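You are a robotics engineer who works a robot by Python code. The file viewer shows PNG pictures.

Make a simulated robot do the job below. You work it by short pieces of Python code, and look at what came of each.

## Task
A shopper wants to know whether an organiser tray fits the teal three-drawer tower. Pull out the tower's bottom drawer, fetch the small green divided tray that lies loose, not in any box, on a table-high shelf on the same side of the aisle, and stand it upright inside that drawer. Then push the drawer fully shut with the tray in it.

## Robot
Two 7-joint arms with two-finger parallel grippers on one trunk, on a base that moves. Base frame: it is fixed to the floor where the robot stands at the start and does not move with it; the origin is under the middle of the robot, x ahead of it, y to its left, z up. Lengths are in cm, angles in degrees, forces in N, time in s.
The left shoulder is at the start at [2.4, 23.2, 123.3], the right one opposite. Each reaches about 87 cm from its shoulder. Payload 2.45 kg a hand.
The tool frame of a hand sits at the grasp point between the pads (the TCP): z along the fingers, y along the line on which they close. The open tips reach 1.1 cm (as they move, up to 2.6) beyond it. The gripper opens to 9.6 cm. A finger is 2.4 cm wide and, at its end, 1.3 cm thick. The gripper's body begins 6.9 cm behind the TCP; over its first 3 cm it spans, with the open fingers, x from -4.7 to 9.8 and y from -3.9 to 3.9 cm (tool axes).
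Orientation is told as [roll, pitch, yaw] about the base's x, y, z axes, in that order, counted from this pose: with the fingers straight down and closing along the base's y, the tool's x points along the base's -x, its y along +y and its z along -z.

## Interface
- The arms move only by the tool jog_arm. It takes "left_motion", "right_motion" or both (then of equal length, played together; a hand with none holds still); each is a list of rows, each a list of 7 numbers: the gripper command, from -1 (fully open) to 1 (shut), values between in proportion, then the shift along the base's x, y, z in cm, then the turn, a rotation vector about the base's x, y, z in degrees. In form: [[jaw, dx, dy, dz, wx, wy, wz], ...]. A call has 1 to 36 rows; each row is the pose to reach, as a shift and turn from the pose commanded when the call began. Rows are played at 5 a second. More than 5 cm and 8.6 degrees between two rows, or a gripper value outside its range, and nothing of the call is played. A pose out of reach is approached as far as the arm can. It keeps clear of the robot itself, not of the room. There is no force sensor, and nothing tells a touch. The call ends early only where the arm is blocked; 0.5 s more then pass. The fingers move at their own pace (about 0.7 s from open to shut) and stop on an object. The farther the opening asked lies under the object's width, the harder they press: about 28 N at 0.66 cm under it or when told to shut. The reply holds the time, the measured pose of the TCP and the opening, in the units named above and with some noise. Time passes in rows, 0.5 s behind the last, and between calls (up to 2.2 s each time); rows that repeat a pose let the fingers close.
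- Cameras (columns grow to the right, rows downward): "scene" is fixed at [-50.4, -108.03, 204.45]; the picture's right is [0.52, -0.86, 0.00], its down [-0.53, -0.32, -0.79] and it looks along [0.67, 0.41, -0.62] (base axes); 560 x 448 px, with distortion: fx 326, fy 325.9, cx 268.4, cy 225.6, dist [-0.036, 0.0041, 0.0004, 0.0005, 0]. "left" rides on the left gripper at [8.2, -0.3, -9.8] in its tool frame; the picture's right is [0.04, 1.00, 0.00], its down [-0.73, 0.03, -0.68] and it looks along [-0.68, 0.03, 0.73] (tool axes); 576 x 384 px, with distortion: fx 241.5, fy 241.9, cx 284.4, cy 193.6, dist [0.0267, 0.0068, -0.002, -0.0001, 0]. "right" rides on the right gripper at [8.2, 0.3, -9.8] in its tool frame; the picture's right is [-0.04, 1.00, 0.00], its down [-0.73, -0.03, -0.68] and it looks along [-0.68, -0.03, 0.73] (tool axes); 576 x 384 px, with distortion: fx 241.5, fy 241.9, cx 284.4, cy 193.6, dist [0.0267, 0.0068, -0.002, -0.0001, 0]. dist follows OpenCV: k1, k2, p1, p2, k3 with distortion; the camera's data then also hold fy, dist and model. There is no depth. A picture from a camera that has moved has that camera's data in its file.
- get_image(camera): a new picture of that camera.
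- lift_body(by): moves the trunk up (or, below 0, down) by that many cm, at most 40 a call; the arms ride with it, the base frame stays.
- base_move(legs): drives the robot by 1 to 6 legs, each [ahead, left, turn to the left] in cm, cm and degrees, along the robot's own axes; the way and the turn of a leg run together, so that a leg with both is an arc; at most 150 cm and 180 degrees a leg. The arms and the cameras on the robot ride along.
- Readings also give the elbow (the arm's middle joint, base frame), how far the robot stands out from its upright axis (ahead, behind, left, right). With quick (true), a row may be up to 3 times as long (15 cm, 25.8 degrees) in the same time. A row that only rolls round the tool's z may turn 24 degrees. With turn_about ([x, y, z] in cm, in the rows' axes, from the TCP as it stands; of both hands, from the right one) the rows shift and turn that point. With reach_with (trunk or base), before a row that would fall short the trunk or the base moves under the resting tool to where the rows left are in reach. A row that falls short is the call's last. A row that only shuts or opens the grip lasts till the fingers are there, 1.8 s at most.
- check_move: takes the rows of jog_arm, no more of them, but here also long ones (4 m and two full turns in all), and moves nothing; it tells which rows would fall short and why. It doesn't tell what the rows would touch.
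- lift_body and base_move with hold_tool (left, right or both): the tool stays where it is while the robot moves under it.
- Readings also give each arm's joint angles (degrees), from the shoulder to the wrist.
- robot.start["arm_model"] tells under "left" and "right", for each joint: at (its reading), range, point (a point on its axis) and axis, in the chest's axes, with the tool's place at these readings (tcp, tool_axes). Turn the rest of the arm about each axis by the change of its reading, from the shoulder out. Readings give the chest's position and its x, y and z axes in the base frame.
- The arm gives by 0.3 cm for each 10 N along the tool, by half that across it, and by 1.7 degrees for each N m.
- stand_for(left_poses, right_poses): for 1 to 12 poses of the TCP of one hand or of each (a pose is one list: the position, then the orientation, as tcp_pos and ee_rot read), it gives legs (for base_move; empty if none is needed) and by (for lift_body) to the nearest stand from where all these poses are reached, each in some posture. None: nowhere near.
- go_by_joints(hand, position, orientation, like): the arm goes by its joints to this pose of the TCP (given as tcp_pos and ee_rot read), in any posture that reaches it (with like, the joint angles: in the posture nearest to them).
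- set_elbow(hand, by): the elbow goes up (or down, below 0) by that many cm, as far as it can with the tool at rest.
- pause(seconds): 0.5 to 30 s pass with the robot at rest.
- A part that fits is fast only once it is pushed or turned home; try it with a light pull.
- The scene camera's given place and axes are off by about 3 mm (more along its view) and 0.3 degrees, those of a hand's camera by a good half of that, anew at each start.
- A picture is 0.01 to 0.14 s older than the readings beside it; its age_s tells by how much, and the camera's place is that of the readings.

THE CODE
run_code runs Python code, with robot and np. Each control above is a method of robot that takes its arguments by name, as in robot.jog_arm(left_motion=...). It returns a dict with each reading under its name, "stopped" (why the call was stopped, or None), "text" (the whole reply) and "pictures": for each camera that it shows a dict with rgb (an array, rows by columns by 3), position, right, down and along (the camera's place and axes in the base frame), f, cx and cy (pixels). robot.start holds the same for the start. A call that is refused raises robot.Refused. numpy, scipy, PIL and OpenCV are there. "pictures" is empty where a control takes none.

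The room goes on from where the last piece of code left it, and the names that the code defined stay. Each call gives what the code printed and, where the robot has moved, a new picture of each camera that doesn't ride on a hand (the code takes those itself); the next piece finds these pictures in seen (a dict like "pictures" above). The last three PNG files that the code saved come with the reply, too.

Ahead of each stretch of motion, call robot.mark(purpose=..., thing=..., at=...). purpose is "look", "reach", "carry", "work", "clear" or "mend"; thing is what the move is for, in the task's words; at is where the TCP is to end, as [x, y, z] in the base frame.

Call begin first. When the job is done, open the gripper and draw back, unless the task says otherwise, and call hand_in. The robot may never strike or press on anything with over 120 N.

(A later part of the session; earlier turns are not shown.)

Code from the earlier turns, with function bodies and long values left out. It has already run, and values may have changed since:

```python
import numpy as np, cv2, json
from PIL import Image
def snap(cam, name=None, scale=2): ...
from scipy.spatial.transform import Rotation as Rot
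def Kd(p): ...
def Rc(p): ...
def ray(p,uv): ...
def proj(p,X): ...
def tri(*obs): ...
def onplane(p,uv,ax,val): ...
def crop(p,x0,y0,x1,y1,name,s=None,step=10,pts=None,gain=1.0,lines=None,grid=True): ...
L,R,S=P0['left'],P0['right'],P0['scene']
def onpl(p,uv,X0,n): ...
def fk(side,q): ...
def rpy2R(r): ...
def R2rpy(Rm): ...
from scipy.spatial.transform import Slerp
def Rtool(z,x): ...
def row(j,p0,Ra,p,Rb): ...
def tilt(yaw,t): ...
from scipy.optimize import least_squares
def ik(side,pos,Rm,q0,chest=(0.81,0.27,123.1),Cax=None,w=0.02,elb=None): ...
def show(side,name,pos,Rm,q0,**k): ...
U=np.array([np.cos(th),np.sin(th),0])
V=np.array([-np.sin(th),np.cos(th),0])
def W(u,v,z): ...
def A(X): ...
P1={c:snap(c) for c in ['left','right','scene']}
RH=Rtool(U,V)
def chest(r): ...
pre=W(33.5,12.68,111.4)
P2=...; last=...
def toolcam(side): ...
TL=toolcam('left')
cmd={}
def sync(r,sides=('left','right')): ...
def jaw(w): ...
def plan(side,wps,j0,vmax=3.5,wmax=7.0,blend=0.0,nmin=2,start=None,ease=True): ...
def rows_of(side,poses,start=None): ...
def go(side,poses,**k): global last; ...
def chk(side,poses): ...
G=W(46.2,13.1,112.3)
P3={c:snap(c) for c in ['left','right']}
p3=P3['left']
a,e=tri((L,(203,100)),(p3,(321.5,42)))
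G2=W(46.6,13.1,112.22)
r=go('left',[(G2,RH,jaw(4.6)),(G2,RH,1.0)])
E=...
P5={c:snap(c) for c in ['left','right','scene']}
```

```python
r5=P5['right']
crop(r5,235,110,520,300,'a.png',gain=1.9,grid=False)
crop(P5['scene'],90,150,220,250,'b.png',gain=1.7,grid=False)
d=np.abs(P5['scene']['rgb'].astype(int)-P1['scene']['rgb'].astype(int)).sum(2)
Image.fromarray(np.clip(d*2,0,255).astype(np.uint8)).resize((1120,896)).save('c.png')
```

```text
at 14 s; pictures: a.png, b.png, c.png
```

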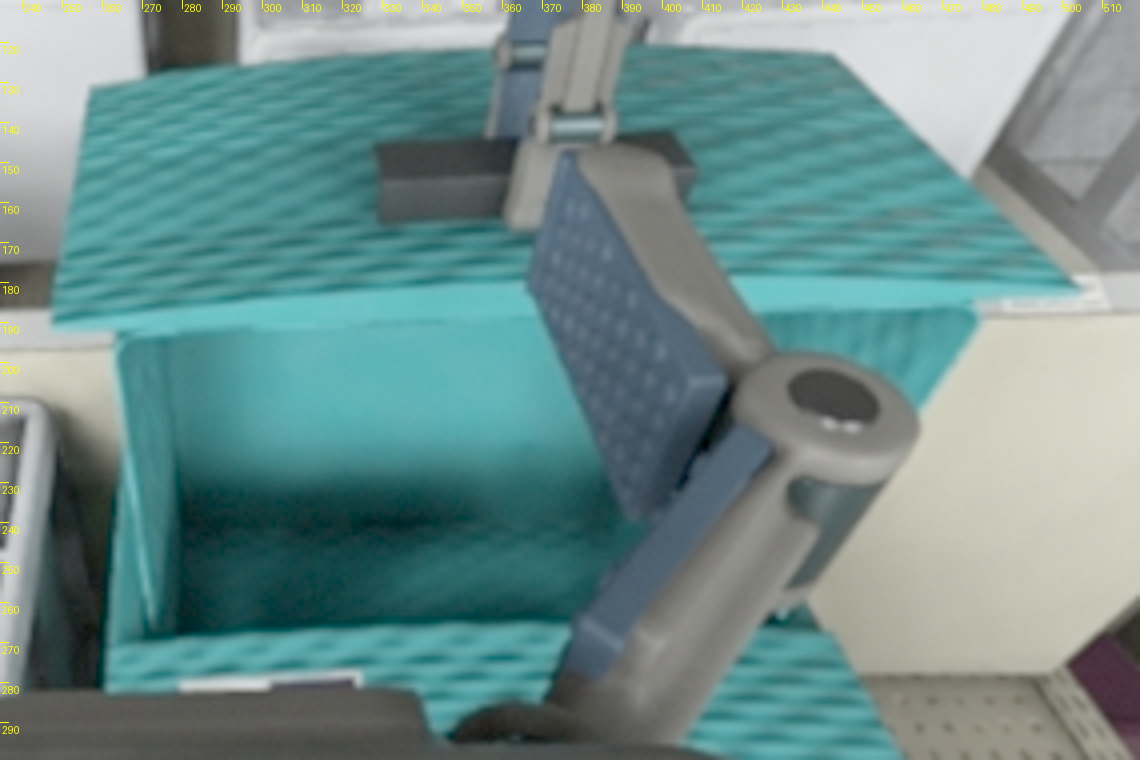

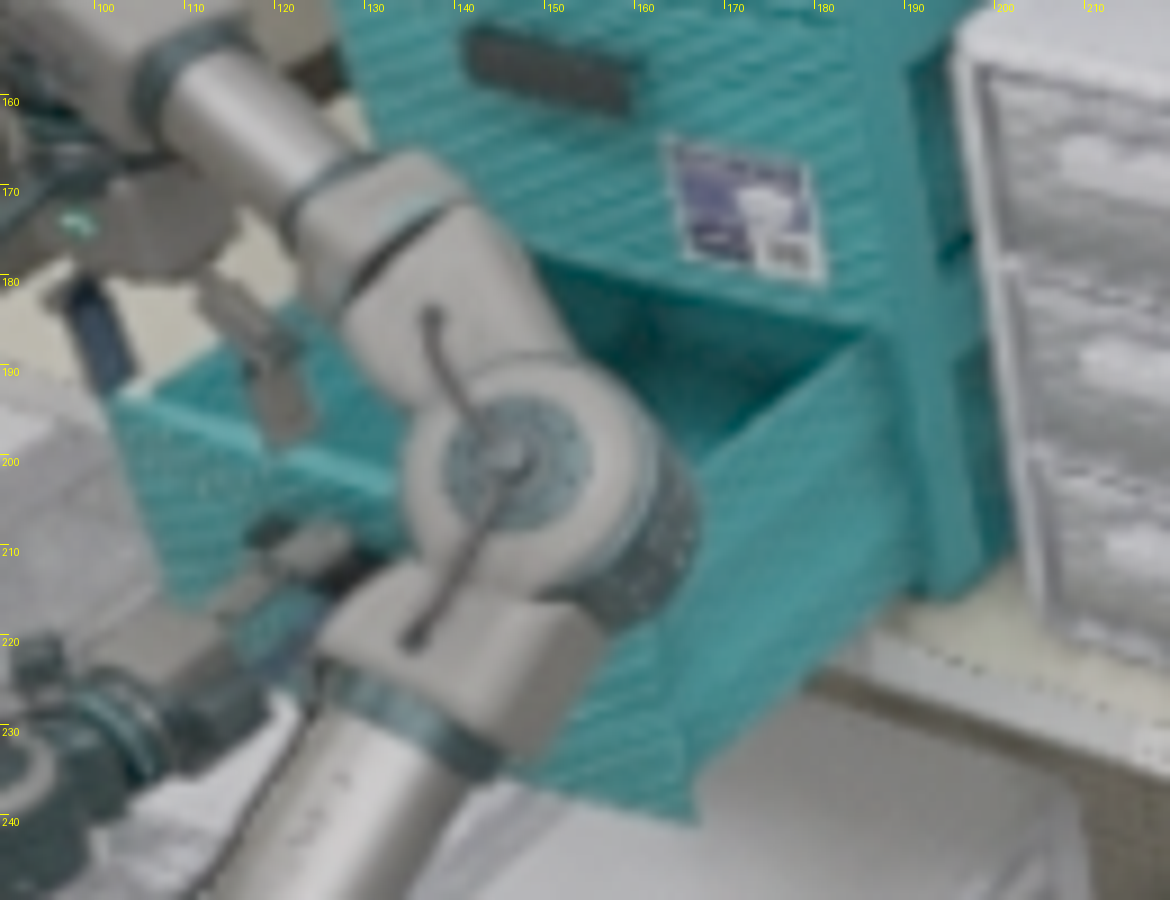

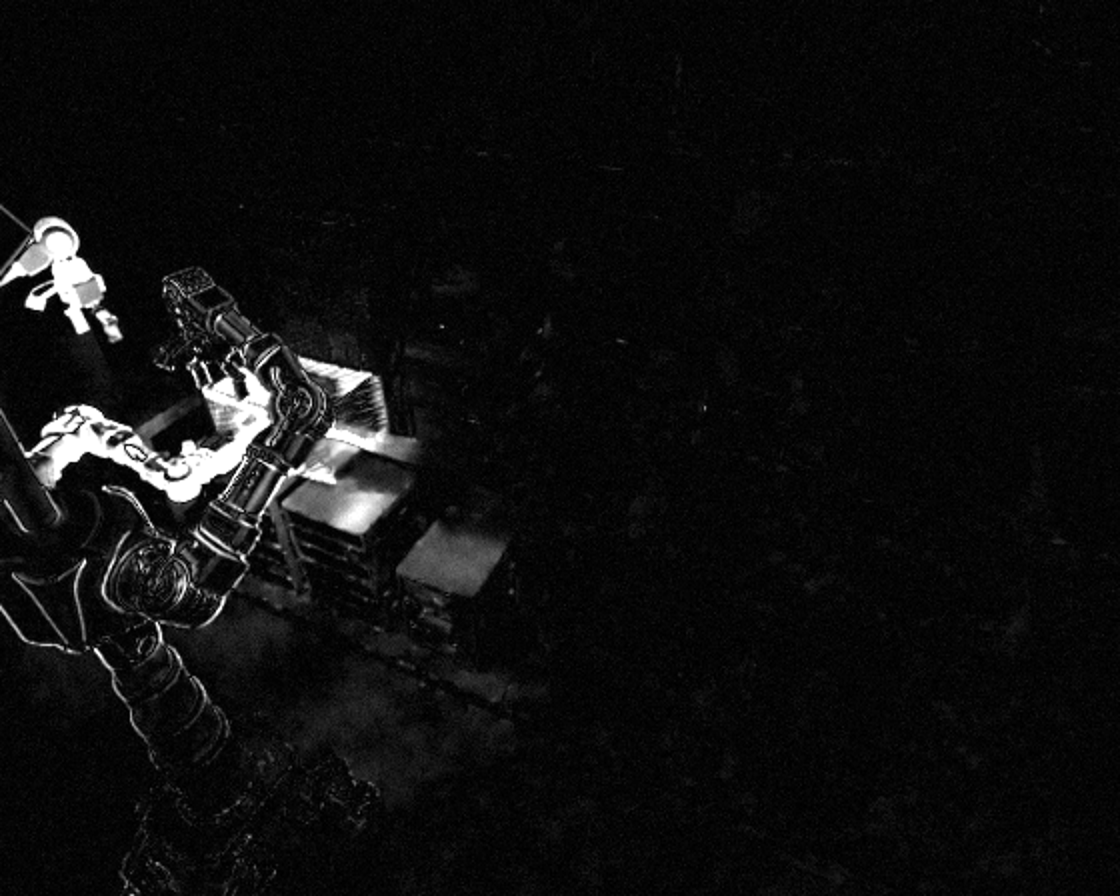

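```python
def adj(p,d):
    q=dict(p);Rm=Rc(p)
    q['position']=np.array(p['position'])+Rm.T@d[:3]
    R2=Rot.from_rotvec(np.radians(d[3:6])).as_matrix()@Rm
    q['right'],q['down'],q['along']=R2
    return q
pics={'L0':(L,'left'),'R0':(R,'right'),'S':(S,'scene'),'L1':(P1['left'],'left'),'R1':(P1['right'],'right'),'L2':(P2['left'],'left'),'L3':(P3['left'],'left')}
obs={'h+lb':{'L0':(207.5,93.3),'R0':(451,102.7),'L1':(208.5,215.7),'R1':(372,231.3),'L3':(249.5,39),'S':(150,190)},
'h+tf':{'L0':(203,100),'R0':(461.3,111),'L1':(206,224.8),'R1':(374.7,241.3),'L3':(321.5,42),'S':(149,186)},
'h+tb':{'L0':(207.5,112.8),'R0':(457,124.5),'L1':(207.5,229.7),'R1':(373.7,246.3)},
'h-lb':{'L0':(132,97),'R0':(365,115.5),'R1':(319.5,233),'L2':(278,137.5),'L3':(259.5,228),'S':(166.5,195)},
'h-tf':{'L0':(124.5,104.5),'R0':(368.7,124),'R1':(320.3,242.5),'L2':(303.3,138),'L3':(298.5,229),'S':(166,190.7)},
'h-tb':{'L0':(131,117),'R0':(368,137),'R1':(320,248)},
'db+':{'L0':(290.5,83.5),'R0':(492,82.5),'L1':(266,194.5),'S':(140.5,200)},
'db-':{'L0':(104,94.5),'R0':(282,114),'L1':(130,190.5),'R1':(267,207.7),'L2':(200,197),'L3':(166,273)},
'la':{'L0':(178,70.5),'R0':(363,81),'R1':(324.5,193),'L2':(119,109)},
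'lb':{'L0':(209,69),'R0':(398,76.5),'R1':(348,192.5),'L2':(84,30.5)},
's1t':{'R0':(123,99),'S':(255.7,259.5),'R1':(144.5,173.5)},
's1b':{'R0':(125,89.3),'S':(255.3,263.7),'R1':(146,165)},
's2t':{'R0':(12.5,186),'S':(254.3,208.7),'R1':(77,268)},
's2b':{'R0':(20,167.5),'S':(254,214),'R1':(81,255)},
's0t':{'R0':(98.5,120.5),'S':(254,242),'R1':(127.5,201)},
's0b':{'R0':(101.5,110),'S':(253,246.3),'R1':(129,191.5)}}
def BA(pics,obs,verbose=True):
    cams=['left','right','scene'];pk=list(pics);ok=list(obs)
    X0=np.array([tri(*[(pics[k][0],uv) for k,uv in obs[o].items()])[0] for o in ok])
    sig={'left':[.18,.18,.25,.18,.18,.18],'right':[.18,.18,.25,.18,.18,.18],'scene':[.3,.3,.6,.3,.3,.3]}
    def unpack(x):
        dc={c:x[6*i:6*i+6] for i,c in enumerate(cams)}
        dp={k:x[18+6*i:24+6*i] for i,k in enumerate(pk)}
        return dc,dp,x[18+6*len(pk):].reshape(-1,3)
    def res(x):
        dc,dp,X=unpack(x);r=[dc[c]/sig[c] for c in cams]
        for k in pk:
            r.append(dp[k]/(np.array([.06]*3+[.1]*3) if pics[k][1]!='scene' else 1e-3))
            p=adj(pics[k][0],dc[pics[k][1]]+dp[k])
            idx=[i for i,o in enumerate(ok) if k in obs[o]]
            if idx: r.append(((proj(p,X[idx])-np.array([obs[ok[i]][k] for i in idx]))/0.7).ravel())
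        return np.concatenate(r)
    s=least_squares(res,np.r_[np.zeros(18+6*len(pk)),X0.ravel()],loss='soft_l1',f_scale=2.0)
    dc,dp,X=unpack(s.x)
    if verbose:
        for c in cams: print(c,dc[c])
        for i,o in enumerate(ok):
            print(o,A(X[i]),{k:(proj(adj(pics[k][0],dc[pics[k][1]]+dp[k]),X[i])[0]-uv).round(1).tolist() for k,uv in obs[o].items()})
    return dc,dp,dict(zip(ok,X))
DC,DP,XB=BA(pics,obs)
r5c=adj(r5,DC['right']);Sc=adj(S,DC['scene'])
for z in (117.6,):
  for n,uv in [('front top -y',(247.5,190)),('front top +y',(505,181)),('front top mid',(366,179.5)),('inner front mid',(340,189.5)),('inner front R',(266,194)),('inner front L',(476,187)),('mid drawer bottom',(340,265.5)),('right wall far',(273,266))]:
    print(n,A(onplane(r5c,uv,2,z)),A(onplane(r5c,uv,2,116)))
print('floor right edge',A(onplane(r5c,(279,230),2,100)),A(onplane(r5c,(278.5,200),2,100)))
print('front bottom',A(onpl(r5c,(257,131),W(27.9,0,0),U)),A(onpl(r5c,(442.5,122.5),W(27.9,0,0),U)))
print('side top in scene',A(onpl(Sc,(170,200),W(0,-3.3,0),V)),A(onpl(Sc,(185,187.5),W(0,-3.3,0),V)),'side bottom',A(onpl(Sc,(167.5,235),W(0,-2.5,0),V)),A(onpl(Sc,(187,218),W(0,-2.5,0),V)))
```

```text
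left [-0.28  0.1   0.23  0.1  -0.09 -0.31]
right [ 0.31  0.14 -0.4   0.08  0.07  0.06]
scene [ 0.03 -0.04  0.41 -0.04 -0.25  0.24]
h+lb [ 47.35  18.83 110.61] {'L0': [-0.5, -0.4], 'R0': [-0.0, 0.3], 'L1': [-0.0, 0.2], 'R1': [0.3, 0.5], 'L3': [-0.1, -0.1], 'S': [-0.1, 0.5]}
h+tf [ 47.31  18.84 113.42] {'L0': [-0.3, -0.1], 'R0': [0.5, 0.2], 'L1': [-0.3, 0.2], 'R1': [1.1, 0.7], 'L3': [-0.3, 0.1], 'S': [-0.3, 0.1]}
h+tb [ 49.3   18.94 113.26] {'L0': [-0.0, -0.4], 'R0': [-0.4, -0.1], 'L1': [0.3, 0.2], 'R1': [0.4, 0.5]}
h-lb [ 47.39   7.09 110.64] {'L0': [0.4, 0.5], 'R0': [0.3, -0.1], 'R1': [0.3, 0.2], 'L2': [-1.3, 0.0], 'L3': [0.7, 0.5], 'S': [0.7, 0.5]}
h-tf [ 47.4    7.09 113.44] {'L0': [-0.6, 0.3], 'R0': [1.4, 0.4], 'R1': [0.9, 0.9], 'L2': [-1.2, 0.3], 'L3': [-0.1, 0.3], 'S': [0.2, 0.3]}
h-tb [ 49.4    7.02 113.26] {'L0': [-0.0, 0.3], 'R0': [-0.1, -0.4], 'R1': [0.2, 0.1]}
db+ [50.63 31.9  98.97] {'L0': [-0.3, -0.3], 'R0': [0.1, 0.4], 'L1': [0.4, -0.5], 'S': [0.2, -0.3]}
db- [50.79 -5.8  98.95] {'L0': [-0.4, 0.7], 'R0': [0.9, 0.3], 'L1': [-0.2, 0.5], 'R1': [0.5, 0.2], 'L2': [-0.2, 0.9], 'L3': [-0.4, 0.1]}
la [47.95  9.44 94.83] {'L0': [1.9, -1.0], 'R0': [-5.0, -0.7], 'R1': [-2.2, -4.4], 'L2': [1.2, -1.3]}
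lb [48.1  15.82 94.78] {'L0': [1.9, -0.7], 'R0': [-6.1, -0.8], 'R1': [-2.5, -4.4], 'L2': [0.9, -0.9]}
s1t [ 47.98 -44.63  85.48] {'R0': [0.6, -0.3], 'S': [0.2, -0.5], 'R1': [-0.7, -0.0]}
s1b [ 46.68 -44.63  82.94] {'R0': [0.3, 0.1], 'S': [-0.4, 0.4], 'R1': [-0.5, 0.2]}
s2t [ 47.97 -44.5  117.74] {'R0': [0.3, -0.5], 'S': [0.2, -0.4], 'R1': [-0.5, 0.4]}
s2b [ 46.76 -44.51 115.17] {'R0': [-0.0, 0.5], 'S': [-0.6, 0.2], 'R1': [-0.1, -0.6]}
s0t [ 47.9  -43.84  97.47] {'R0': [-0.0, 0.2], 'S': [0.0, -0.7], 'R1': [-0.1, -0.7]}
s0b [ 46.72 -43.83  95.09] {'R0': [-0.4, 0.2], 'S': [0.1, -0.1], 'R1': [0.6, -0.2]}
front top -y [ 27.64  -5.73 117.6 ] [ 29.06  -6.12 116.  ]
front top +y [ 27.44  31.63 117.6 ] [ 28.85  33.42 116.  ]
front top mid [ 26.28  11.88 117.6 ] [ 27.62  12.52 116.  ]
inner front mid [ 28.09   8.33 117.6 ] [ 29.53   8.76 116.  ]
inner front R [ 28.57  -2.99 117.6 ] [ 30.05  -3.22 116.  ]
inner front L [ 28.43  28.21 117.6 ] [ 29.9  29.8 116. ]
mid drawer bottom [ 49.8   10.79 117.6 ] [ 52.51  11.36 116.  ]
right wall far [ 49.5   -3.44 117.6 ] [ 52.2  -3.7 116. ]
floor right edge [ 59.38  -3.05 100.  ] [ 47.06  -2.49 100.  ]
front bottom [27.9  -5.91 98.82] [27.9  32.02 98.51]
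side top in scene [ 38.3   -3.3  116.24] [ 50.4   -3.3  116.63] side bottom [32.28 -2.5  98.34] [48.66 -2.5  98.06]
at 14 s; pictures: none, as the robot has not moved
```

```python
zs=85.5
Cn=np.array([onplane(Sc,uv,2,zs+4.5) for uv in [(434,286.8),(467.5,280.5),(484,300),(449.5,308)]]);print(A(Cn))
print('edge',A(onplane(Sc,(522.5,346.3),2,zs)),A(onplane(Sc,(400,306.5),2,zs)), 'upper lip',A(onplane(Sc,(500,285.5),2,115.2)))
print('bins',A(onplane(Sc,(280,322),2,50)),A(onplane(Sc,(330,337),2,50)),A(onplane(Sc,(380,378),2,50)),A(onplane(Sc,(440,397),2,50)))
def tiltA(yaw,t): return tilt(yaw+5.8,t)
bx,by,bh=last['robot x, y, heading']
def rel2now(uvz,Rm,stand,dz=0):
    # pose as seen from a planned stand, put into the present base pose
    o=W(stand[0],stand[1],0);Rz=Rot.from_euler('z',bh-(stand[2]+5.8),degrees=True).as_matrix()
    return Rz@(W(*uvz)-o)+np.array([bx,by,-dz]),Rz@Rm
sync(last,['right'])
av=np.array([np.cos(np.radians(-52)),np.sin(np.radians(-52)),0])
g=np.array([55.5,-139.5,90.5])
stand=(-8,-92,0)
ps=[rel2now((36,-122,112),tiltA(-90,25),stand),rel2now(g+[-12,4,6],tiltA(-52,35),stand),rel2now(g,tiltA(-52,35),stand),rel2now(g+[-28,0,3],tiltA(-52,35),stand)]
stand2=(-19.5,0,20)
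ps+=[rel2now((25,-5,126),tiltA(30,35),stand2,14),rel2now((41,14,126),tiltA(90,35),stand2,14),rel2now((42,14,104.5),tiltA(90,35),stand2,14)]
chk('right',[(p,Rm,0) for p,Rm in ps])
q=np.array(last['right_joint angles'])
pp=plan('right',[(p,Rm,0) for p,Rm in ps],0)
for i,(p,Rm,j) in enumerate(pp):
    q,e,pts=ik('right',p,Rm,q,**chest(last))
    if i%4==0 or i==len(pp)-1: print(i,q.round(0),round(e,2),'elb',A(pts[3]).round(0),'wr',A(pts[5]).round(0))
```

```text
[[  62.81 -129.59   90.  ]
 [  73.88 -144.02   90.  ]
 [  64.15 -150.77   90.  ]
 [  52.73 -136.61   90.  ]]
edge [  48.99 -166.37   85.5 ] [  48.51 -117.29   85.5 ] upper lip [  46.64 -145.84  115.2 ]
bins [ 41.31 -62.34  50.  ] [ 44.07 -90.39  50.  ] [  32.54 -119.07   50.  ] [  35.05 -146.37   50.  ]
right hand would fall short: row 1, 2, 3, 4, 5 (row 1: joint 6, 7 at its end (1 is at the shoulder); short by 12.3 cm and 30.0 degrees; another posture of the arm reaches the last pose; with reach_with the robot looks for a place from which the rows are in reach)
0 [ 120.   13.  -73.   84.  -61.  115. -102.] 0.0 elb [  5. -28. 140.] wr [ 12.  -1. 155.]
4 [ 117.   25.  -82.   95.  -62.  115. -134.] 0.0 elb [  5. -35. 138.] wr [ 15.  -7. 147.]
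8 [ 114.   36.  -91.  103.  -71.  115. -168.] 0.0 elb [  3. -41. 135.] wr [ 17. -13. 140.]
12 [ 107.   42.  -95.  124.  -83.  115. -172.] 10.75 elb [  2. -44. 130.] wr [ 10. -13. 130.]
16 [ 125.   29. -147.  133. -115.   81. -172.] 16.71 elb [  3. -38. 138.] wr [  6. -17. 115.]
20 [ 103.   35. -147.  118. -144.   84. -172.] 24.02 elb [  5. -41. 127.] wr [  9. -21. 103.]
24 [  91.   39. -147.   82. -164.   46. -172.] 23.92 elb [  3. -44. 120.] wr [ 19. -35.  94.]
28 [  97.   39. -147.  123. -147.   91. -172.] 23.12 elb [  4. -43. 124.] wr [  4. -22. 100.]
32 [ 101.   35. -147.  144. -134.  105. -172.] 19.51 elb [  5. -41. 125.] wr [ -5. -18. 106.]
36 [ 120.    0. -147.  144. -121.   85. -172.] 20.21 elb [  7. -22. 138.] wr [ -5. -10. 111.]
40 [ 170.  -23. -147.  144. -143.   21. -172.] 16.69 elb [-16.  -8. 153.] wr [ -4.  -7. 124.]
44 [ 170.  -23. -147.  144. -164.   26. -172.] 17.76 elb [-16.  -8. 153.] wr [ -4.  -7. 124.]
48 [ 170.  -23. -147.  129. -164.   14. -172.] 28.68 elb [-16.  -8. 153.] wr [  2.  -2. 127.]
52 [ 162.  -23. -147.  124. -164.   16. -172.] 35.86 elb [-12.  -8. 152.] wr [  4.  -0. 125.]
56 [ 151.  -23. -147.  126. -164.   24. -172.] 39.15 elb [ -7.  -8. 149.] wr [  3.  -1. 119.]
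57 [ 150.  -23. -147.  126. -164.   25. -172.] 39.56 elb [ -6.  -8. 148.] wr [  3.  -1. 119.]
at 14 s; pictures: scene
```

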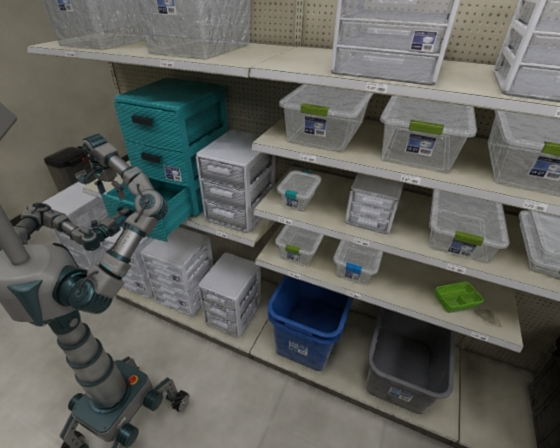

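```python
g=np.array([55.7,-134.5,90.5]);bv=np.array([np.cos(np.radians(35)),np.sin(np.radians(35)),0])
def approach_path(p0_,Ra_,p1_,yaw1,t1,n,side_bulge=0.0):
    # clockwise roll from the start pose, tilting forward at the same time
    R1=tiltA(yaw1,t1); out=[]
    yaw0=np.degrees(np.arctan2(Ra_[1,0],Ra_[0,0]))%360-5.8
    Rt_=R1@tiltA(yaw1,0).T; rv=Rot.from_matrix(Rt_).as_rotvec()
    for i in range(1,n+1):
        s=i/n
        Rm=Rot.from_rotvec(rv*s).as_matrix()@tiltA(yaw0+(yaw1-yaw0)*s,0)
        out.append((p0_+(p1_-p0_)*s-V*side_bulge*np.sin(np.pi*s),Rm,0))
    return out
for stand in [(-8,-112,0)]:
    p1,R1=rel2now(g-bv*13+[0,0,9],tiltA(35,30),stand)
    pp=approach_path(cmd['right'][0],cmd['right'][1],p1,35,30,19,4)
    rest=[rel2now(g,tiltA(35,30),stand),rel2now(g+[-25,0,2],tiltA(35,30),stand),rel2now(g+[-25,0,20],tiltA(20,30),stand)]
    stand2=(-26,15,15)
    rest+=[rel2now((37,20,125),tiltA(0,30),stand2,15),rel2now((43,20,104.5),tiltA(0,30),stand2,15),rel2now((37,20,123),tiltA(0,30),stand2,15),rel2now((20,13,123),tiltA(0,55),stand2,15),rel2now((20,13,113),tiltA(0,60),stand2,15),rel2now((45,13,113),tiltA(0,60),stand2,15)]
    chk('right',pp+[(p,Rm,0) for p,Rm in rest])
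    q=np.array(last['right_joint angles'])
    allp=pp+plan('right',[(p,Rm,0) for p,Rm in rest],0,start=pp[-1][:2])
    for i,(p,Rm,j) in enumerate(allp):
        q,e,pts=ik('right',p,Rm,q,**chest(last))
        if i%4==0 or i==len(allp)-1: print(i,q.round(0),round(e,2),'tcp',A(p).round(0),'elb',A(pts[3]).round(0),'wr',A(pts[5]).round(0))
```

```text
right hand would fall short: row 23, 24, 25, 26, 27, 28 (row 23: joint 7 at its end (1 is at the shoulder); short by 9.1 cm and 115.0 degrees; another posture of the arm reaches the last pose; with reach_with the robot looks for a place from which the rows are in reach)
0 [120.  17. -74.  88. -62. 112. -92.] 0.0 tcp [ 13.  -2. 133.] elb [  5. -30. 140.] wr [ 12.  -2. 154.]
4 [114.  35. -80. 105. -70. 101. -68.] 0.0 tcp [ 16. -10. 126.] elb [  3. -40. 135.] wr [ 13. -12. 146.]
8 [108.  50. -84. 113. -80.  90. -47.] 0.0 tcp [ 19. -18. 118.] elb [ -1. -47. 130.] wr [ 14. -21. 138.]
12 [ 99.  60. -88. 115. -90.  77. -26.] 0.0 tcp [ 22. -23. 111.] elb [ -5. -52. 126.] wr [ 16. -28. 130.]
16 [ 90.  66. -91. 111. -97.  62.  -4.] 0.0 tcp [ 25. -28. 103.] elb [ -7. -53. 123.] wr [ 17. -33. 122.]
20 [  82.   59.  -93.   99. -100.   51.    7.] 0.0 tcp [ 30. -27.  96.] elb [ -4. -51. 120.] wr [ 21. -33. 114.]
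24 [  77.   47.  -94.   88. -104.   46.   10.] 0.0 tcp [ 33. -22.  91.] elb [  0. -46. 117.] wr [ 25. -28. 109.]
28 [  75.   64.  -95.  120. -122.   50.   31.] 0.0 tcp [ 20. -22.  92.] elb [ -7. -53. 118.] wr [ 11. -28. 110.]
32 [  79.   73.  -92.  140. -123.   61.   44.] 0.0 tcp [ 12. -22.  99.] elb [-12. -55. 120.] wr [  3. -27. 116.]
36 [  94.   67.  -81.  140. -106.   80.   57.] 0.0 tcp [ 14. -21. 110.] elb [ -8. -54. 124.] wr [  4. -24. 128.]
40 [  94.   42.  -85.  114. -114.   87.   73.] 0.0 tcp [ 26. -15. 110.] elb [  3. -44. 125.] wr [ 16. -15. 128.]
44 [  91.   25.  -88.   85. -119.   85.   77.] 0.0 tcp [ 36. -11. 106.] elb [  8. -35. 123.] wr [ 26.  -9. 124.]
48 [  80.   20.  -93.   70. -127.   70.   74.] 0.0 tcp [ 40. -12.  93.] elb [  8. -32. 117.] wr [ 30. -10. 111.]
52 [  85.   23.  -91.   79. -124.   77.   76.] 0.0 tcp [ 38. -12.  99.] elb [  8. -34. 120.] wr [ 28.  -9. 117.]
56 [  92.   30.  -89.  103. -125.   90.   88.] 0.0 tcp [ 31. -12. 108.] elb [  7. -38. 124.] wr [ 19.  -8. 125.]
60 [  91.   35.  -97.  139. -145.  111.  112.] 0.0 tcp [ 17. -13. 108.] elb [  6. -40. 123.] wr [  1.  -9. 120.]
64 [  87.   32. -116.  128. -164.  101.  120.] 0.0 tcp [ 21. -14.  98.] elb [  6. -39. 120.] wr [  4. -10. 108.]
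68 [  90.   34. -114.  105. -161.   77.  110.] 0.0 tcp [ 34. -18.  98.] elb [  6. -40. 121.] wr [ 17. -13. 108.]
71 [  90.   31. -113.   90. -158.   65.  105.] 0.0 tcp [ 41. -20.  98.] elb [  7. -38. 121.] wr [ 24. -15. 108.]
at 14 s; pictures: scene
```

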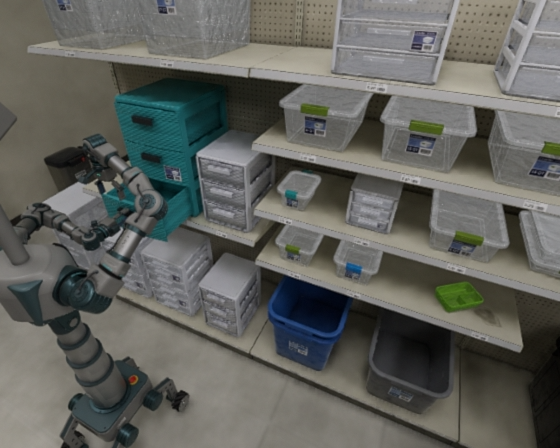

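```python
B=W(19.3,13.1,112.22)
robot.mark(purpose='clear',thing="the bottom drawer's handle",at=[float(v) for v in B])
r=go('left',[(E,RH,-0.3),(E-0.8*U,RH,-1),(E-2.6*U,RH,-1),(E-3.9*U,RH,-1),(B,RH,-1)])
P6={c:robot.get_image(camera=c)['pictures'][c] for c in ['left','right']}
def leg_to(u,v,hd):
    bx,by,bh=last['robot x, y, heading']; d=W(u,v,0)[:2]-[bx,by]; dh=hd+5.8-bh
    a=np.radians(bh+dh/2); k=1.0 if abs(dh)<1e-3 else (np.radians(dh)/2)/np.sin(np.radians(dh)/2)
    return [float(k*(d[0]*np.cos(a)+d[1]*np.sin(a))),float(k*(-d[0]*np.sin(a)+d[1]*np.cos(a))),float(dh)]
if r['stopped'] is None and r['left_opening']>9 and A(r['left_tcp_pos'])[0]<19.8:
    robot.mark(purpose='reach',thing='the small green divided tray',at=[float(v) for v in W(*g)])
    lg=leg_to(-8,-112,0);print(lg)
    last=robot.base_move(legs=[lg]);print(last['text']);sync(last)
P7={c:snap(c) for c in ['left','right','scene']}
```

```text
stopped: None
clock: 15.3
left_tcp_pos: [17.98, 14.96, 112.29]
left_ee_rot: [89.8, 0.1, -84.2]
left_opening: 9.59
left_joint angles: [78.4, 41.8, -102.5, 142.4, -21.4, -102.6, 5.0]
left_elbow: [-2.18, 44.09, 116.34]
right_tcp_pos: [11.53, 1.57, 134.86]
right_ee_rot: [-0.1, 0.1, 5.7]
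right_opening: 9.62
right_joint angles: [121.5, 12.1, -72.5, 83.0, -60.6, 114.7, -97.8]
right_elbow: [7.41, -26.34, 141.24]
left joints allow a turn about the tool's z of: [230.0, -260.0]
trunk travel left (down, up): [-40.0, 16.7]
robot x, y, heading: [-26.63, -2.05, 5.6]
stands out: [47.2, 30.2, 51.1, 34.7]
chest position: [-25.8, -2.03, 123.07]
chest axes: [[0.9947, 0.1, -0.023], [-0.1, 0.995, -0.0011], [0.0227, 0.0034, 0.9997]]
uvz left [ 19.4   13.07 112.29] cmd [ 19.3   13.1  112.22]
[18.897433870860674, -112.61887023457543, 0.20000000000000018]
clock: 21.4
left_tcp_pos: [48.45, -93.53, 112.28]
left_ee_rot: [89.8, -0.1, -83.2]
left_opening: 9.59
left_joint angles: [78.3, 41.9, -102.5, 142.4, -21.5, -102.5, 5.1]
left_elbow: [27.9, -64.41, 116.28]
right_tcp_pos: [42.19, -106.92, 134.94]
right_ee_rot: [-0.1, 0.0, 6.6]
right_opening: 9.62
right_joint angles: [121.5, 12.0, -72.6, 83.1, -60.6, 114.7, -97.7]
right_elbow: [38.5, -135.1, 141.35]
trunk travel left (down, up): [-39.8, 16.8]
robot x, y, heading: [4.39, -111.77, 6.6]
stands out: [47.2, 29.7, 51.1, 34.6]
chest position: [5.03, -111.2, 123.01]
chest axes: [[0.993, 0.1156, -0.0227], [-0.1157, 0.9933, -0.0015], [0.0224, 0.0042, 0.9997]]
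at 21 s; pictures: scene, left.png, right.png, scene.png
```

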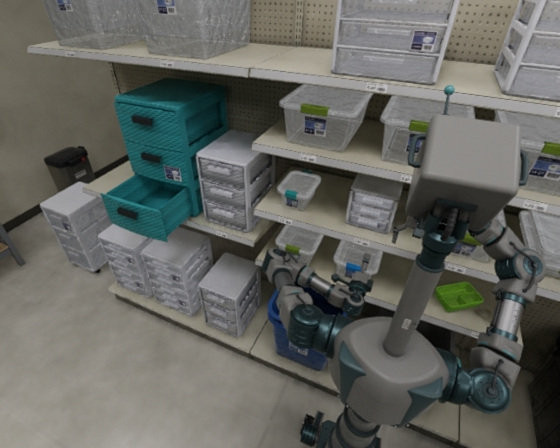

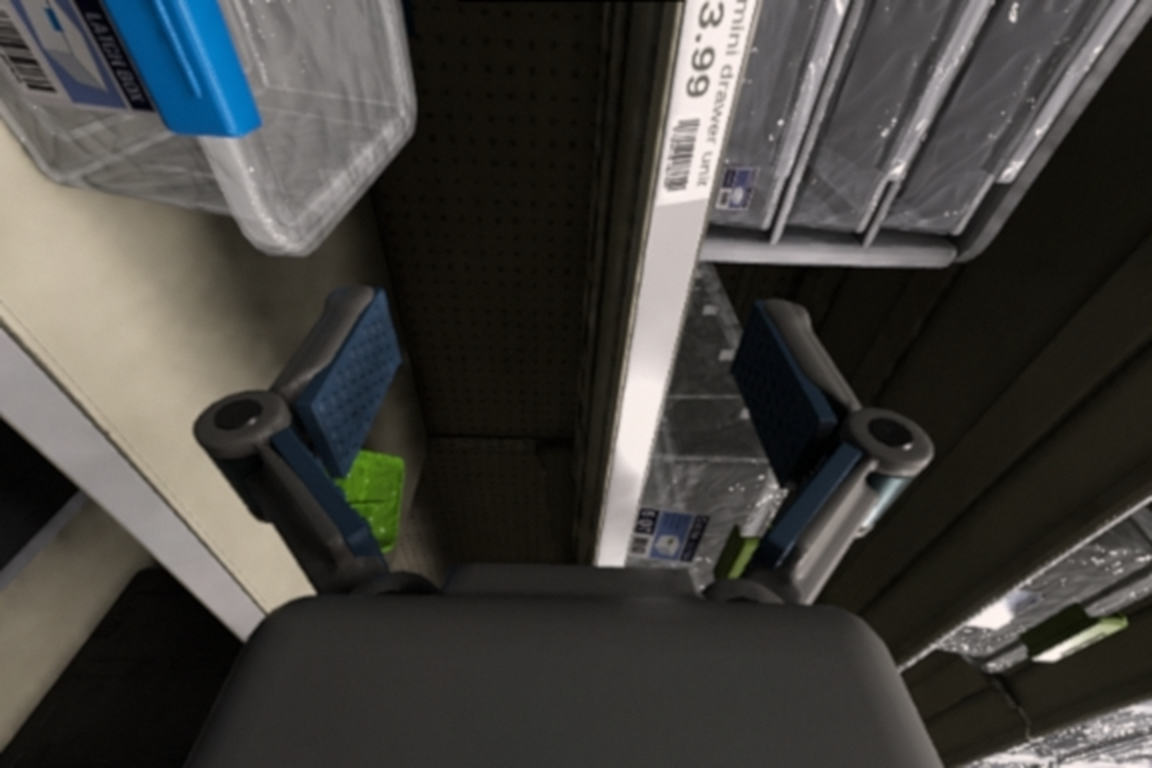

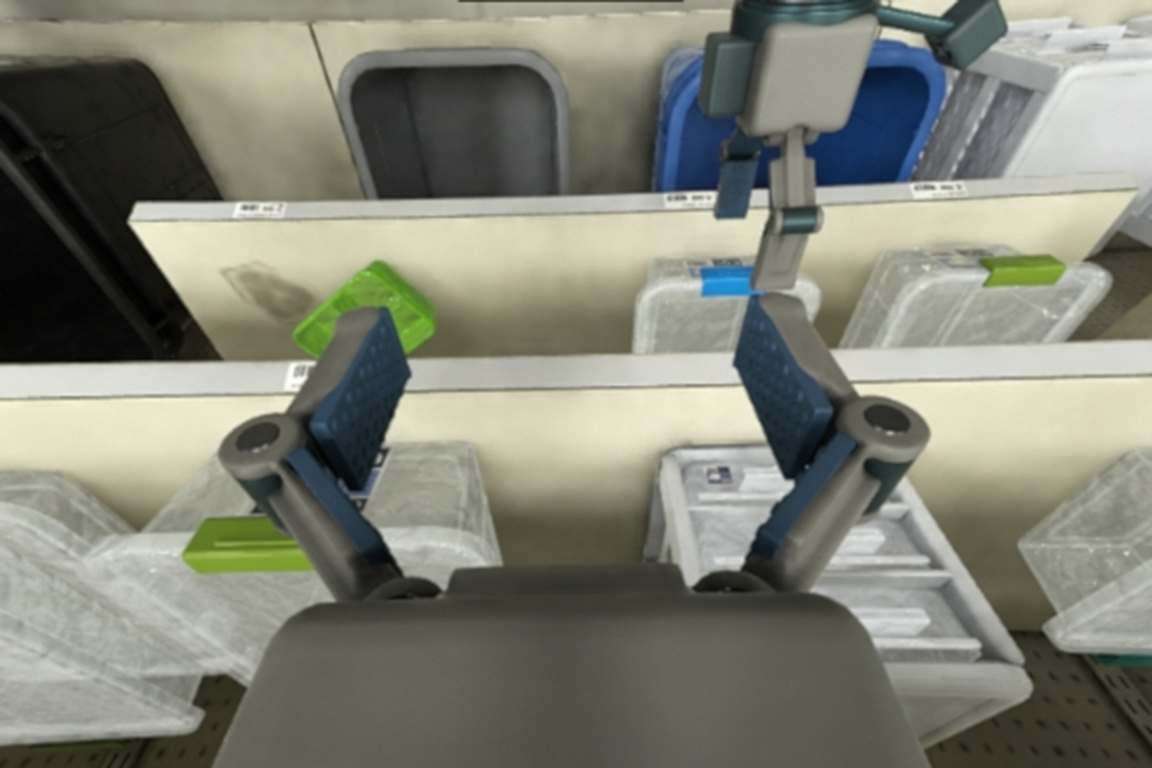

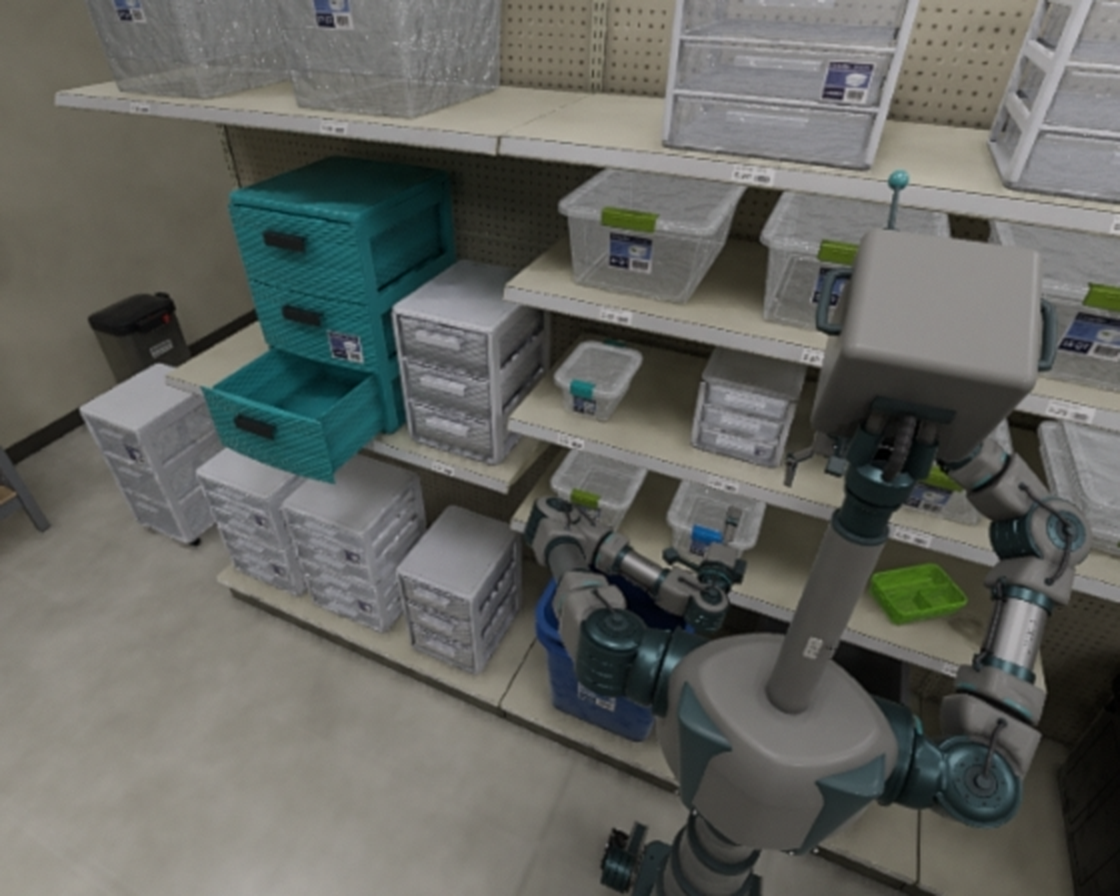

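```python
crop(P7['right'],135,120,230,200,'a.png',gain=1.0,grid=False,step=5)
crop(P7['left'],155,215,220,290,'b.png',gain=1.3,grid=False,step=5)
crop(P7['scene'],85,160,215,250,'c.png',gain=1.6,grid=False)
r7=adj(P7['right'],DC['right']);l7=adj(P7['left'],DC['left'])
print('shelf end top',A(tri((r7,(64.5,110)),(Sc,(522.5,346.3)))[0]),tri((r7,(64.5,110)),(Sc,(522.5,346.3)))[1])
print('lip bottom',A(onplane(r7,(100,180.5),2,115.2)),A(onplane(r7,(300,177),2,115.2)),'lip top',A(onplane(r7,(100,198),2,117.7)))
print('lip from left cam',A(onpl(l7,(297,283),W(46.7,0,0),U)),A(onpl(l7,(327,100),W(46.7,0,0),U)))
```

```text
shelf end top [  48.34 -165.96   86.07] [array([-0.3,  0.3]), array([-0.2,  0.2])]
lip bottom [  47.16 -140.46  115.2 ] [  47.11 -108.68  115.2 ] lip top [  48.62 -139.85  117.7 ]
lip from left cam [  46.7  -123.81  114.92] [ 46.7  -96.76 115.11]
at 21 s; pictures: a.png, b.png, c.png
```

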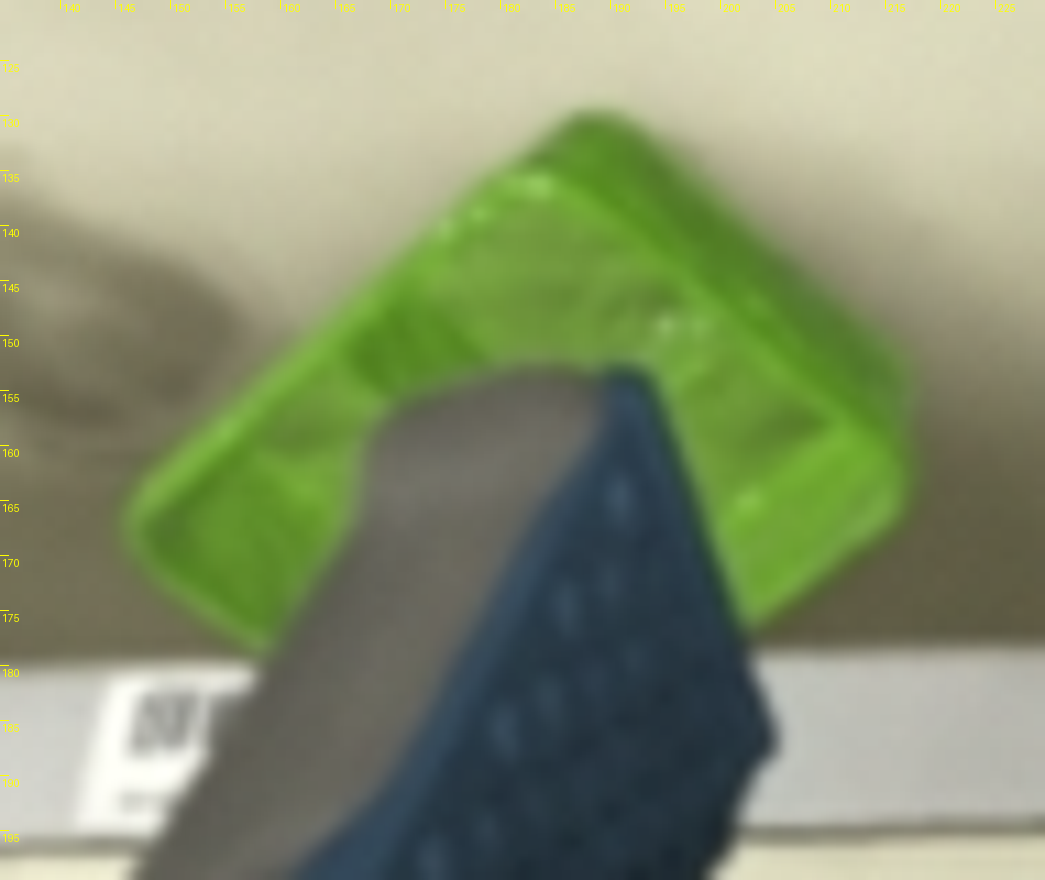

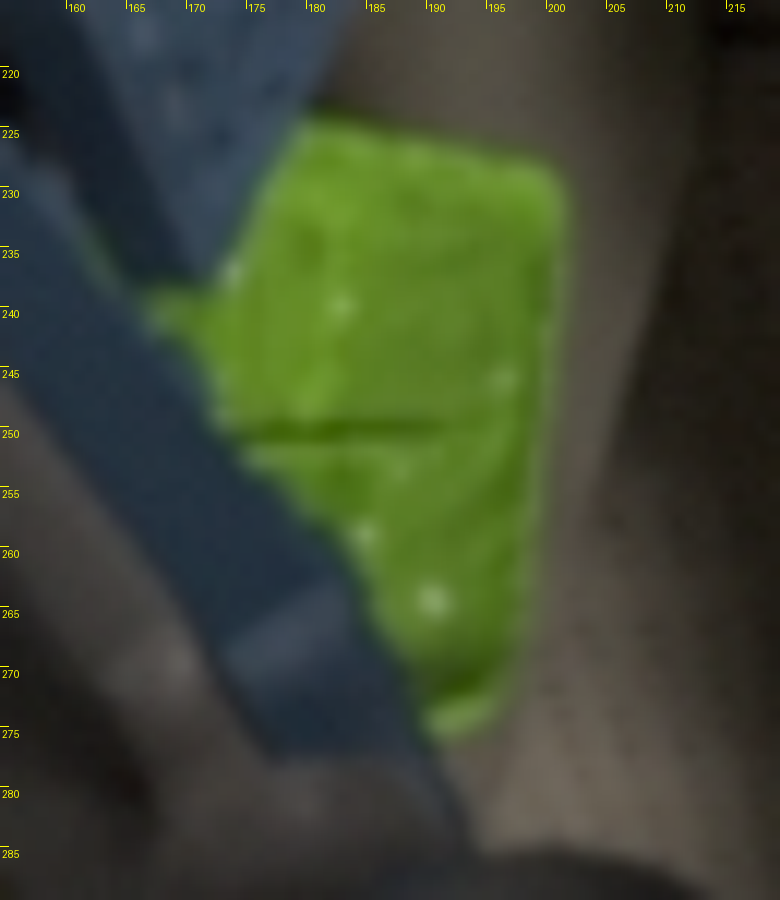

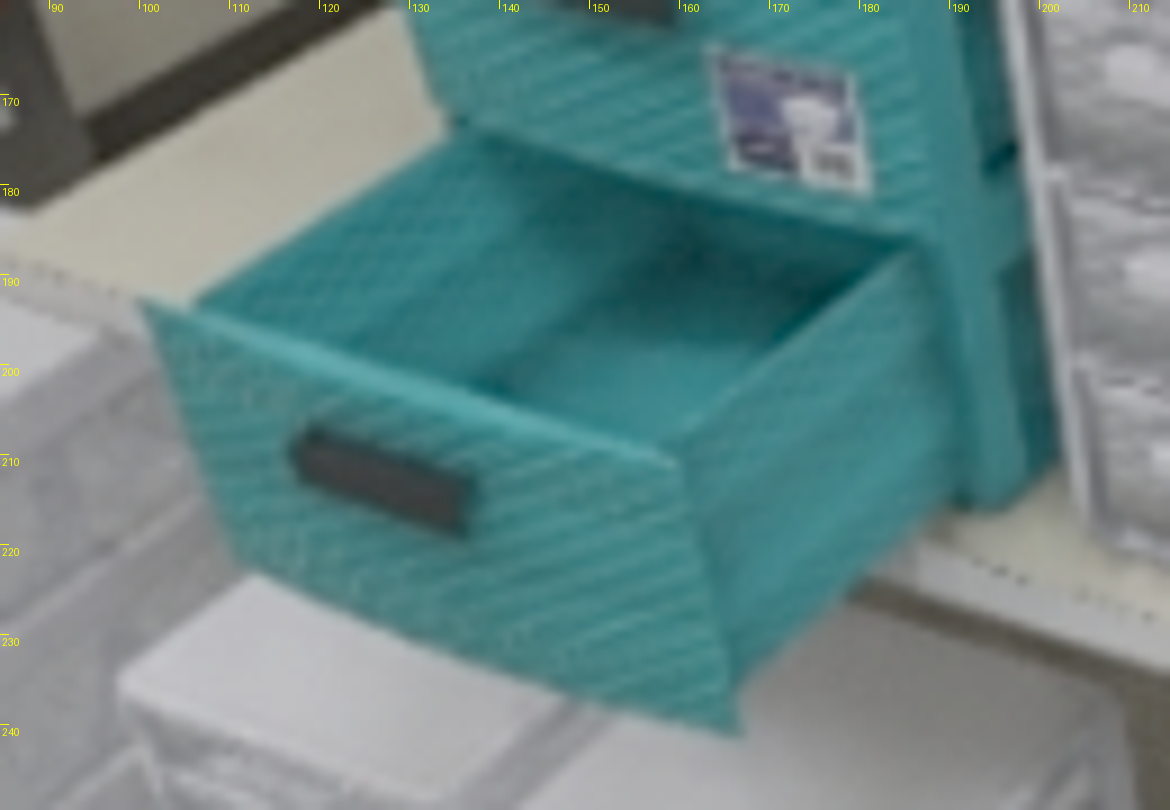

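```python
for n,o in [('D',[(r7,(183,133.5)),(Sc,(449.5,308))]),('A',[(r7,(218.8,163.5)),(Sc,(434,286.8))]),('C',[(r7,(144,167.5)),(Sc,(484,300)),(l7,(197,278))]),('B',[(Sc,(467.5,280.5)),(l7,(202,228))]),('Dbot',[(r7,(189,129)),(Sc,(447.5,312.3))])]:
    X,e=tri(*o);print(n,A(X),e)
print(A(onplane(r7,(189,129),2,85.8)))
pg=W(*(np.array([55.7,-134.5,90.5])-bv*8.5+[0,0,9]))
print(A(pg))
pp=approach_path(cmd['right'][0],cmd['right'][1],pg,35,30,19,4)
q=np.array(last['right_joint angles'])
for i,(p,Rm,j) in enumerate(pp):
    q,e,pts=ik('right',p,Rm,q,**chest(last))
    camtip=p+Rm@np.array([10.5,0,-11.5])
    if i%2==0: print(i,q.round(0),round(e,2),'tcp',A(p).round(0),'elb',A(pts[3]).round(0),'wr',A(pts[5]).round(0),'cam',A(camtip).round(0))
```

```text
D [  52.55 -136.65   90.31] [array([ 0.5, -0.3]), array([ 0.4, -0.1])]
A [  60.66 -129.16   92.04] [array([ 0.2, -0.1]), array([ 0.2, -0. ])]
C [  62.   -150.1    91.43] [array([-0.1, -0.2]), array([-0.1,  0.9]), array([ 1.5, -1.3])]
B [  73.19 -143.77   90.67] [array([ 0. , -0.1]), array([-0.2,  0.2])]
Dbot [  53.79 -137.01   85.91] [array([-0.3,  0.2]), array([-0.2,  0.1])]
[  53.8  -136.96   85.8 ]
[  48.74 -139.38   99.5 ]
0 [120.  16. -74.  88. -62. 112. -92.] 0.0 tcp [  32. -113.  133.] elb [  25. -141.  140.] wr [  32. -113.  154.] cam [  21. -112.  144.]
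2 [117.  26. -77.  97. -66. 106. -79.] 0.0 tcp [  34. -117.  129.] elb [  25. -146.  138.] wr [  33. -118.  150.] cam [  23. -114.  140.]
4 [114.  34. -80. 103. -70. 101. -68.] 0.0 tcp [  36. -121.  126.] elb [  23. -151.  135.] wr [  33. -123.  146.] cam [  26. -116.  137.]
6 [111.  42. -82. 108. -75.  96. -57.] 0.0 tcp [  38. -125.  122.] elb [  22. -155.  133.] wr [  34. -127.  142.] cam [  30. -118.  133.]
8 [108.  48. -85. 111. -80.  90. -47.] 0.0 tcp [  39. -128.  118.] elb [  20. -158.  130.] wr [  35. -131.  138.] cam [  33. -120.  130.]
10 [104.  54. -86. 112. -85.  84. -37.] 0.0 tcp [  41. -131.  114.] elb [  18. -160.  128.] wr [  36. -135.  134.] cam [  37. -123.  127.]
12 [ 99.  58. -88. 111. -90.  77. -26.] 0.0 tcp [  43. -134.  111.] elb [  17. -162.  126.] wr [  37. -138.  130.] cam [  41. -126.  124.]
14 [ 94.  61. -89. 110. -94.  70. -15.] 0.0 tcp [  45. -136.  107.] elb [  16. -163.  124.] wr [  38. -141.  126.] cam [  45. -129.  121.]
16 [ 90.  62. -90. 107. -96.  62.  -4.] 0.0 tcp [  47. -138.  103.] elb [  15. -163.  123.] wr [  39. -143.  122.] cam [  48. -133.  118.]
18 [ 85.  63. -91. 102. -98.  54.   7.] 0.0 tcp [  49. -139.  100.] elb [  14. -163.  121.] wr [  40. -145.  117.] cam [  51. -137.  115.]
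at 21 s; pictures: none, as the robot has not moved
```

```python
def drawmodel(p,tcp,Rt,segs):
    return [proj(p,np.array(s)@Rt.T+tcp) for s in segs]
def circ(c,a,b,r,n=24): return [np.array(c)+r*(np.cos(t)*np.array(a)+np.sin(t)*np.array(b)) for t in np.linspace(0,2*np.pi,n+1)]
r2=adj(P2['right'],DC['right']);tcp2=np.array([31.95,15.98,111.46]);Rt2=rpy2R([90.0,-0.3,-84.4])
def totool(p,uv,y,tcp,Rt):
    X=onpl(p,uv,tcp+Rt[:,1]*y,Rt[:,1]);return Rt.T@(X-tcp)
tcp5=np.array([22.18,15.25,112.26]);Rt5=rpy2R([90.6,0.0,-84.2])
crop(P5['right'],335,0,490,110,'a.png',gain=1.3,grid=False)
print('cam box',[totool(r5c,uv,1.0,tcp5,Rt5).round(1).tolist() for uv in [(447.5,65),(463,48),(480,60),(463,77)]])
print('side box',[totool(r5c,uv,2.0,tcp5,Rt5).round(1).tolist() for uv in [(346,70),(347,95),(365,95)]])
print('body',[totool(r5c,uv,3.8,tcp5,Rt5).round(1).tolist() for uv in [(373,62),(421,60),(410,100),(365,102)]])
print('flange',[totool(r5c,uv,0,tcp5,Rt5).round(1).tolist() for uv in [(365,35),(427,32)]])
q2=[80.2,38.7,-98.2,116.1,-16.4,-79.3,10.0]
t_,Rt_,pts_=fk('left',q2);C2=np.array([-25.84,-2.06,123.47]);Ca2=np.array([[0.9947,0.1,-0.0222],[-0.1,0.995,-0.0011],[0.0219,0.0033,0.9998]]).T
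wr=C2+Ca2@pts_[5];el=C2+Ca2@pts_[3];wr+=tcp2-(C2+Ca2@t_)
fa=(wr-el)/np.linalg.norm(wr-el);ax6=np.cross(fa,Rt2[:,2]);ax6/=np.linalg.norm(ax6);e2=np.cross(ax6,fa)
segs=[circ(wr+ax6*s,fa,e2,3.6) for s in(-3.0,3.0)]
for d in (5,12):
    segs.append([wr-fa*d+ax6*a*3.3+e2*b*3.3 for a,b in[(1,1),(1,-1),(-1,-1),(-1,1),(1,1)]])
crop(P2['right'],320,0,576,170,'b.png',gain=1.3,grid=False,lines=[proj(r2,np.array(s)) for s in segs])
```

```text
cam box [[6.9, 1.0, -10.8], [7.9, 1.0, -12.4], [10.4, 1.0, -11.1], [9.3, 1.0, -9.3]]
side box [[-5.2, 2.0, -11.2], [-4.7, 2.0, -8.3], [-2.4, 2.0, -8.2]]
body [[-2.8, 3.8, -12.3], [2.3, 3.8, -12.2], [2.5, 3.8, -8.0], [-2.8, 3.8, -8.1]]
flange [[-3.1, -0.0, -14.1], [3.8, 0.0, -14.0]]
at 21 s; pictures: a.png, b.png
```

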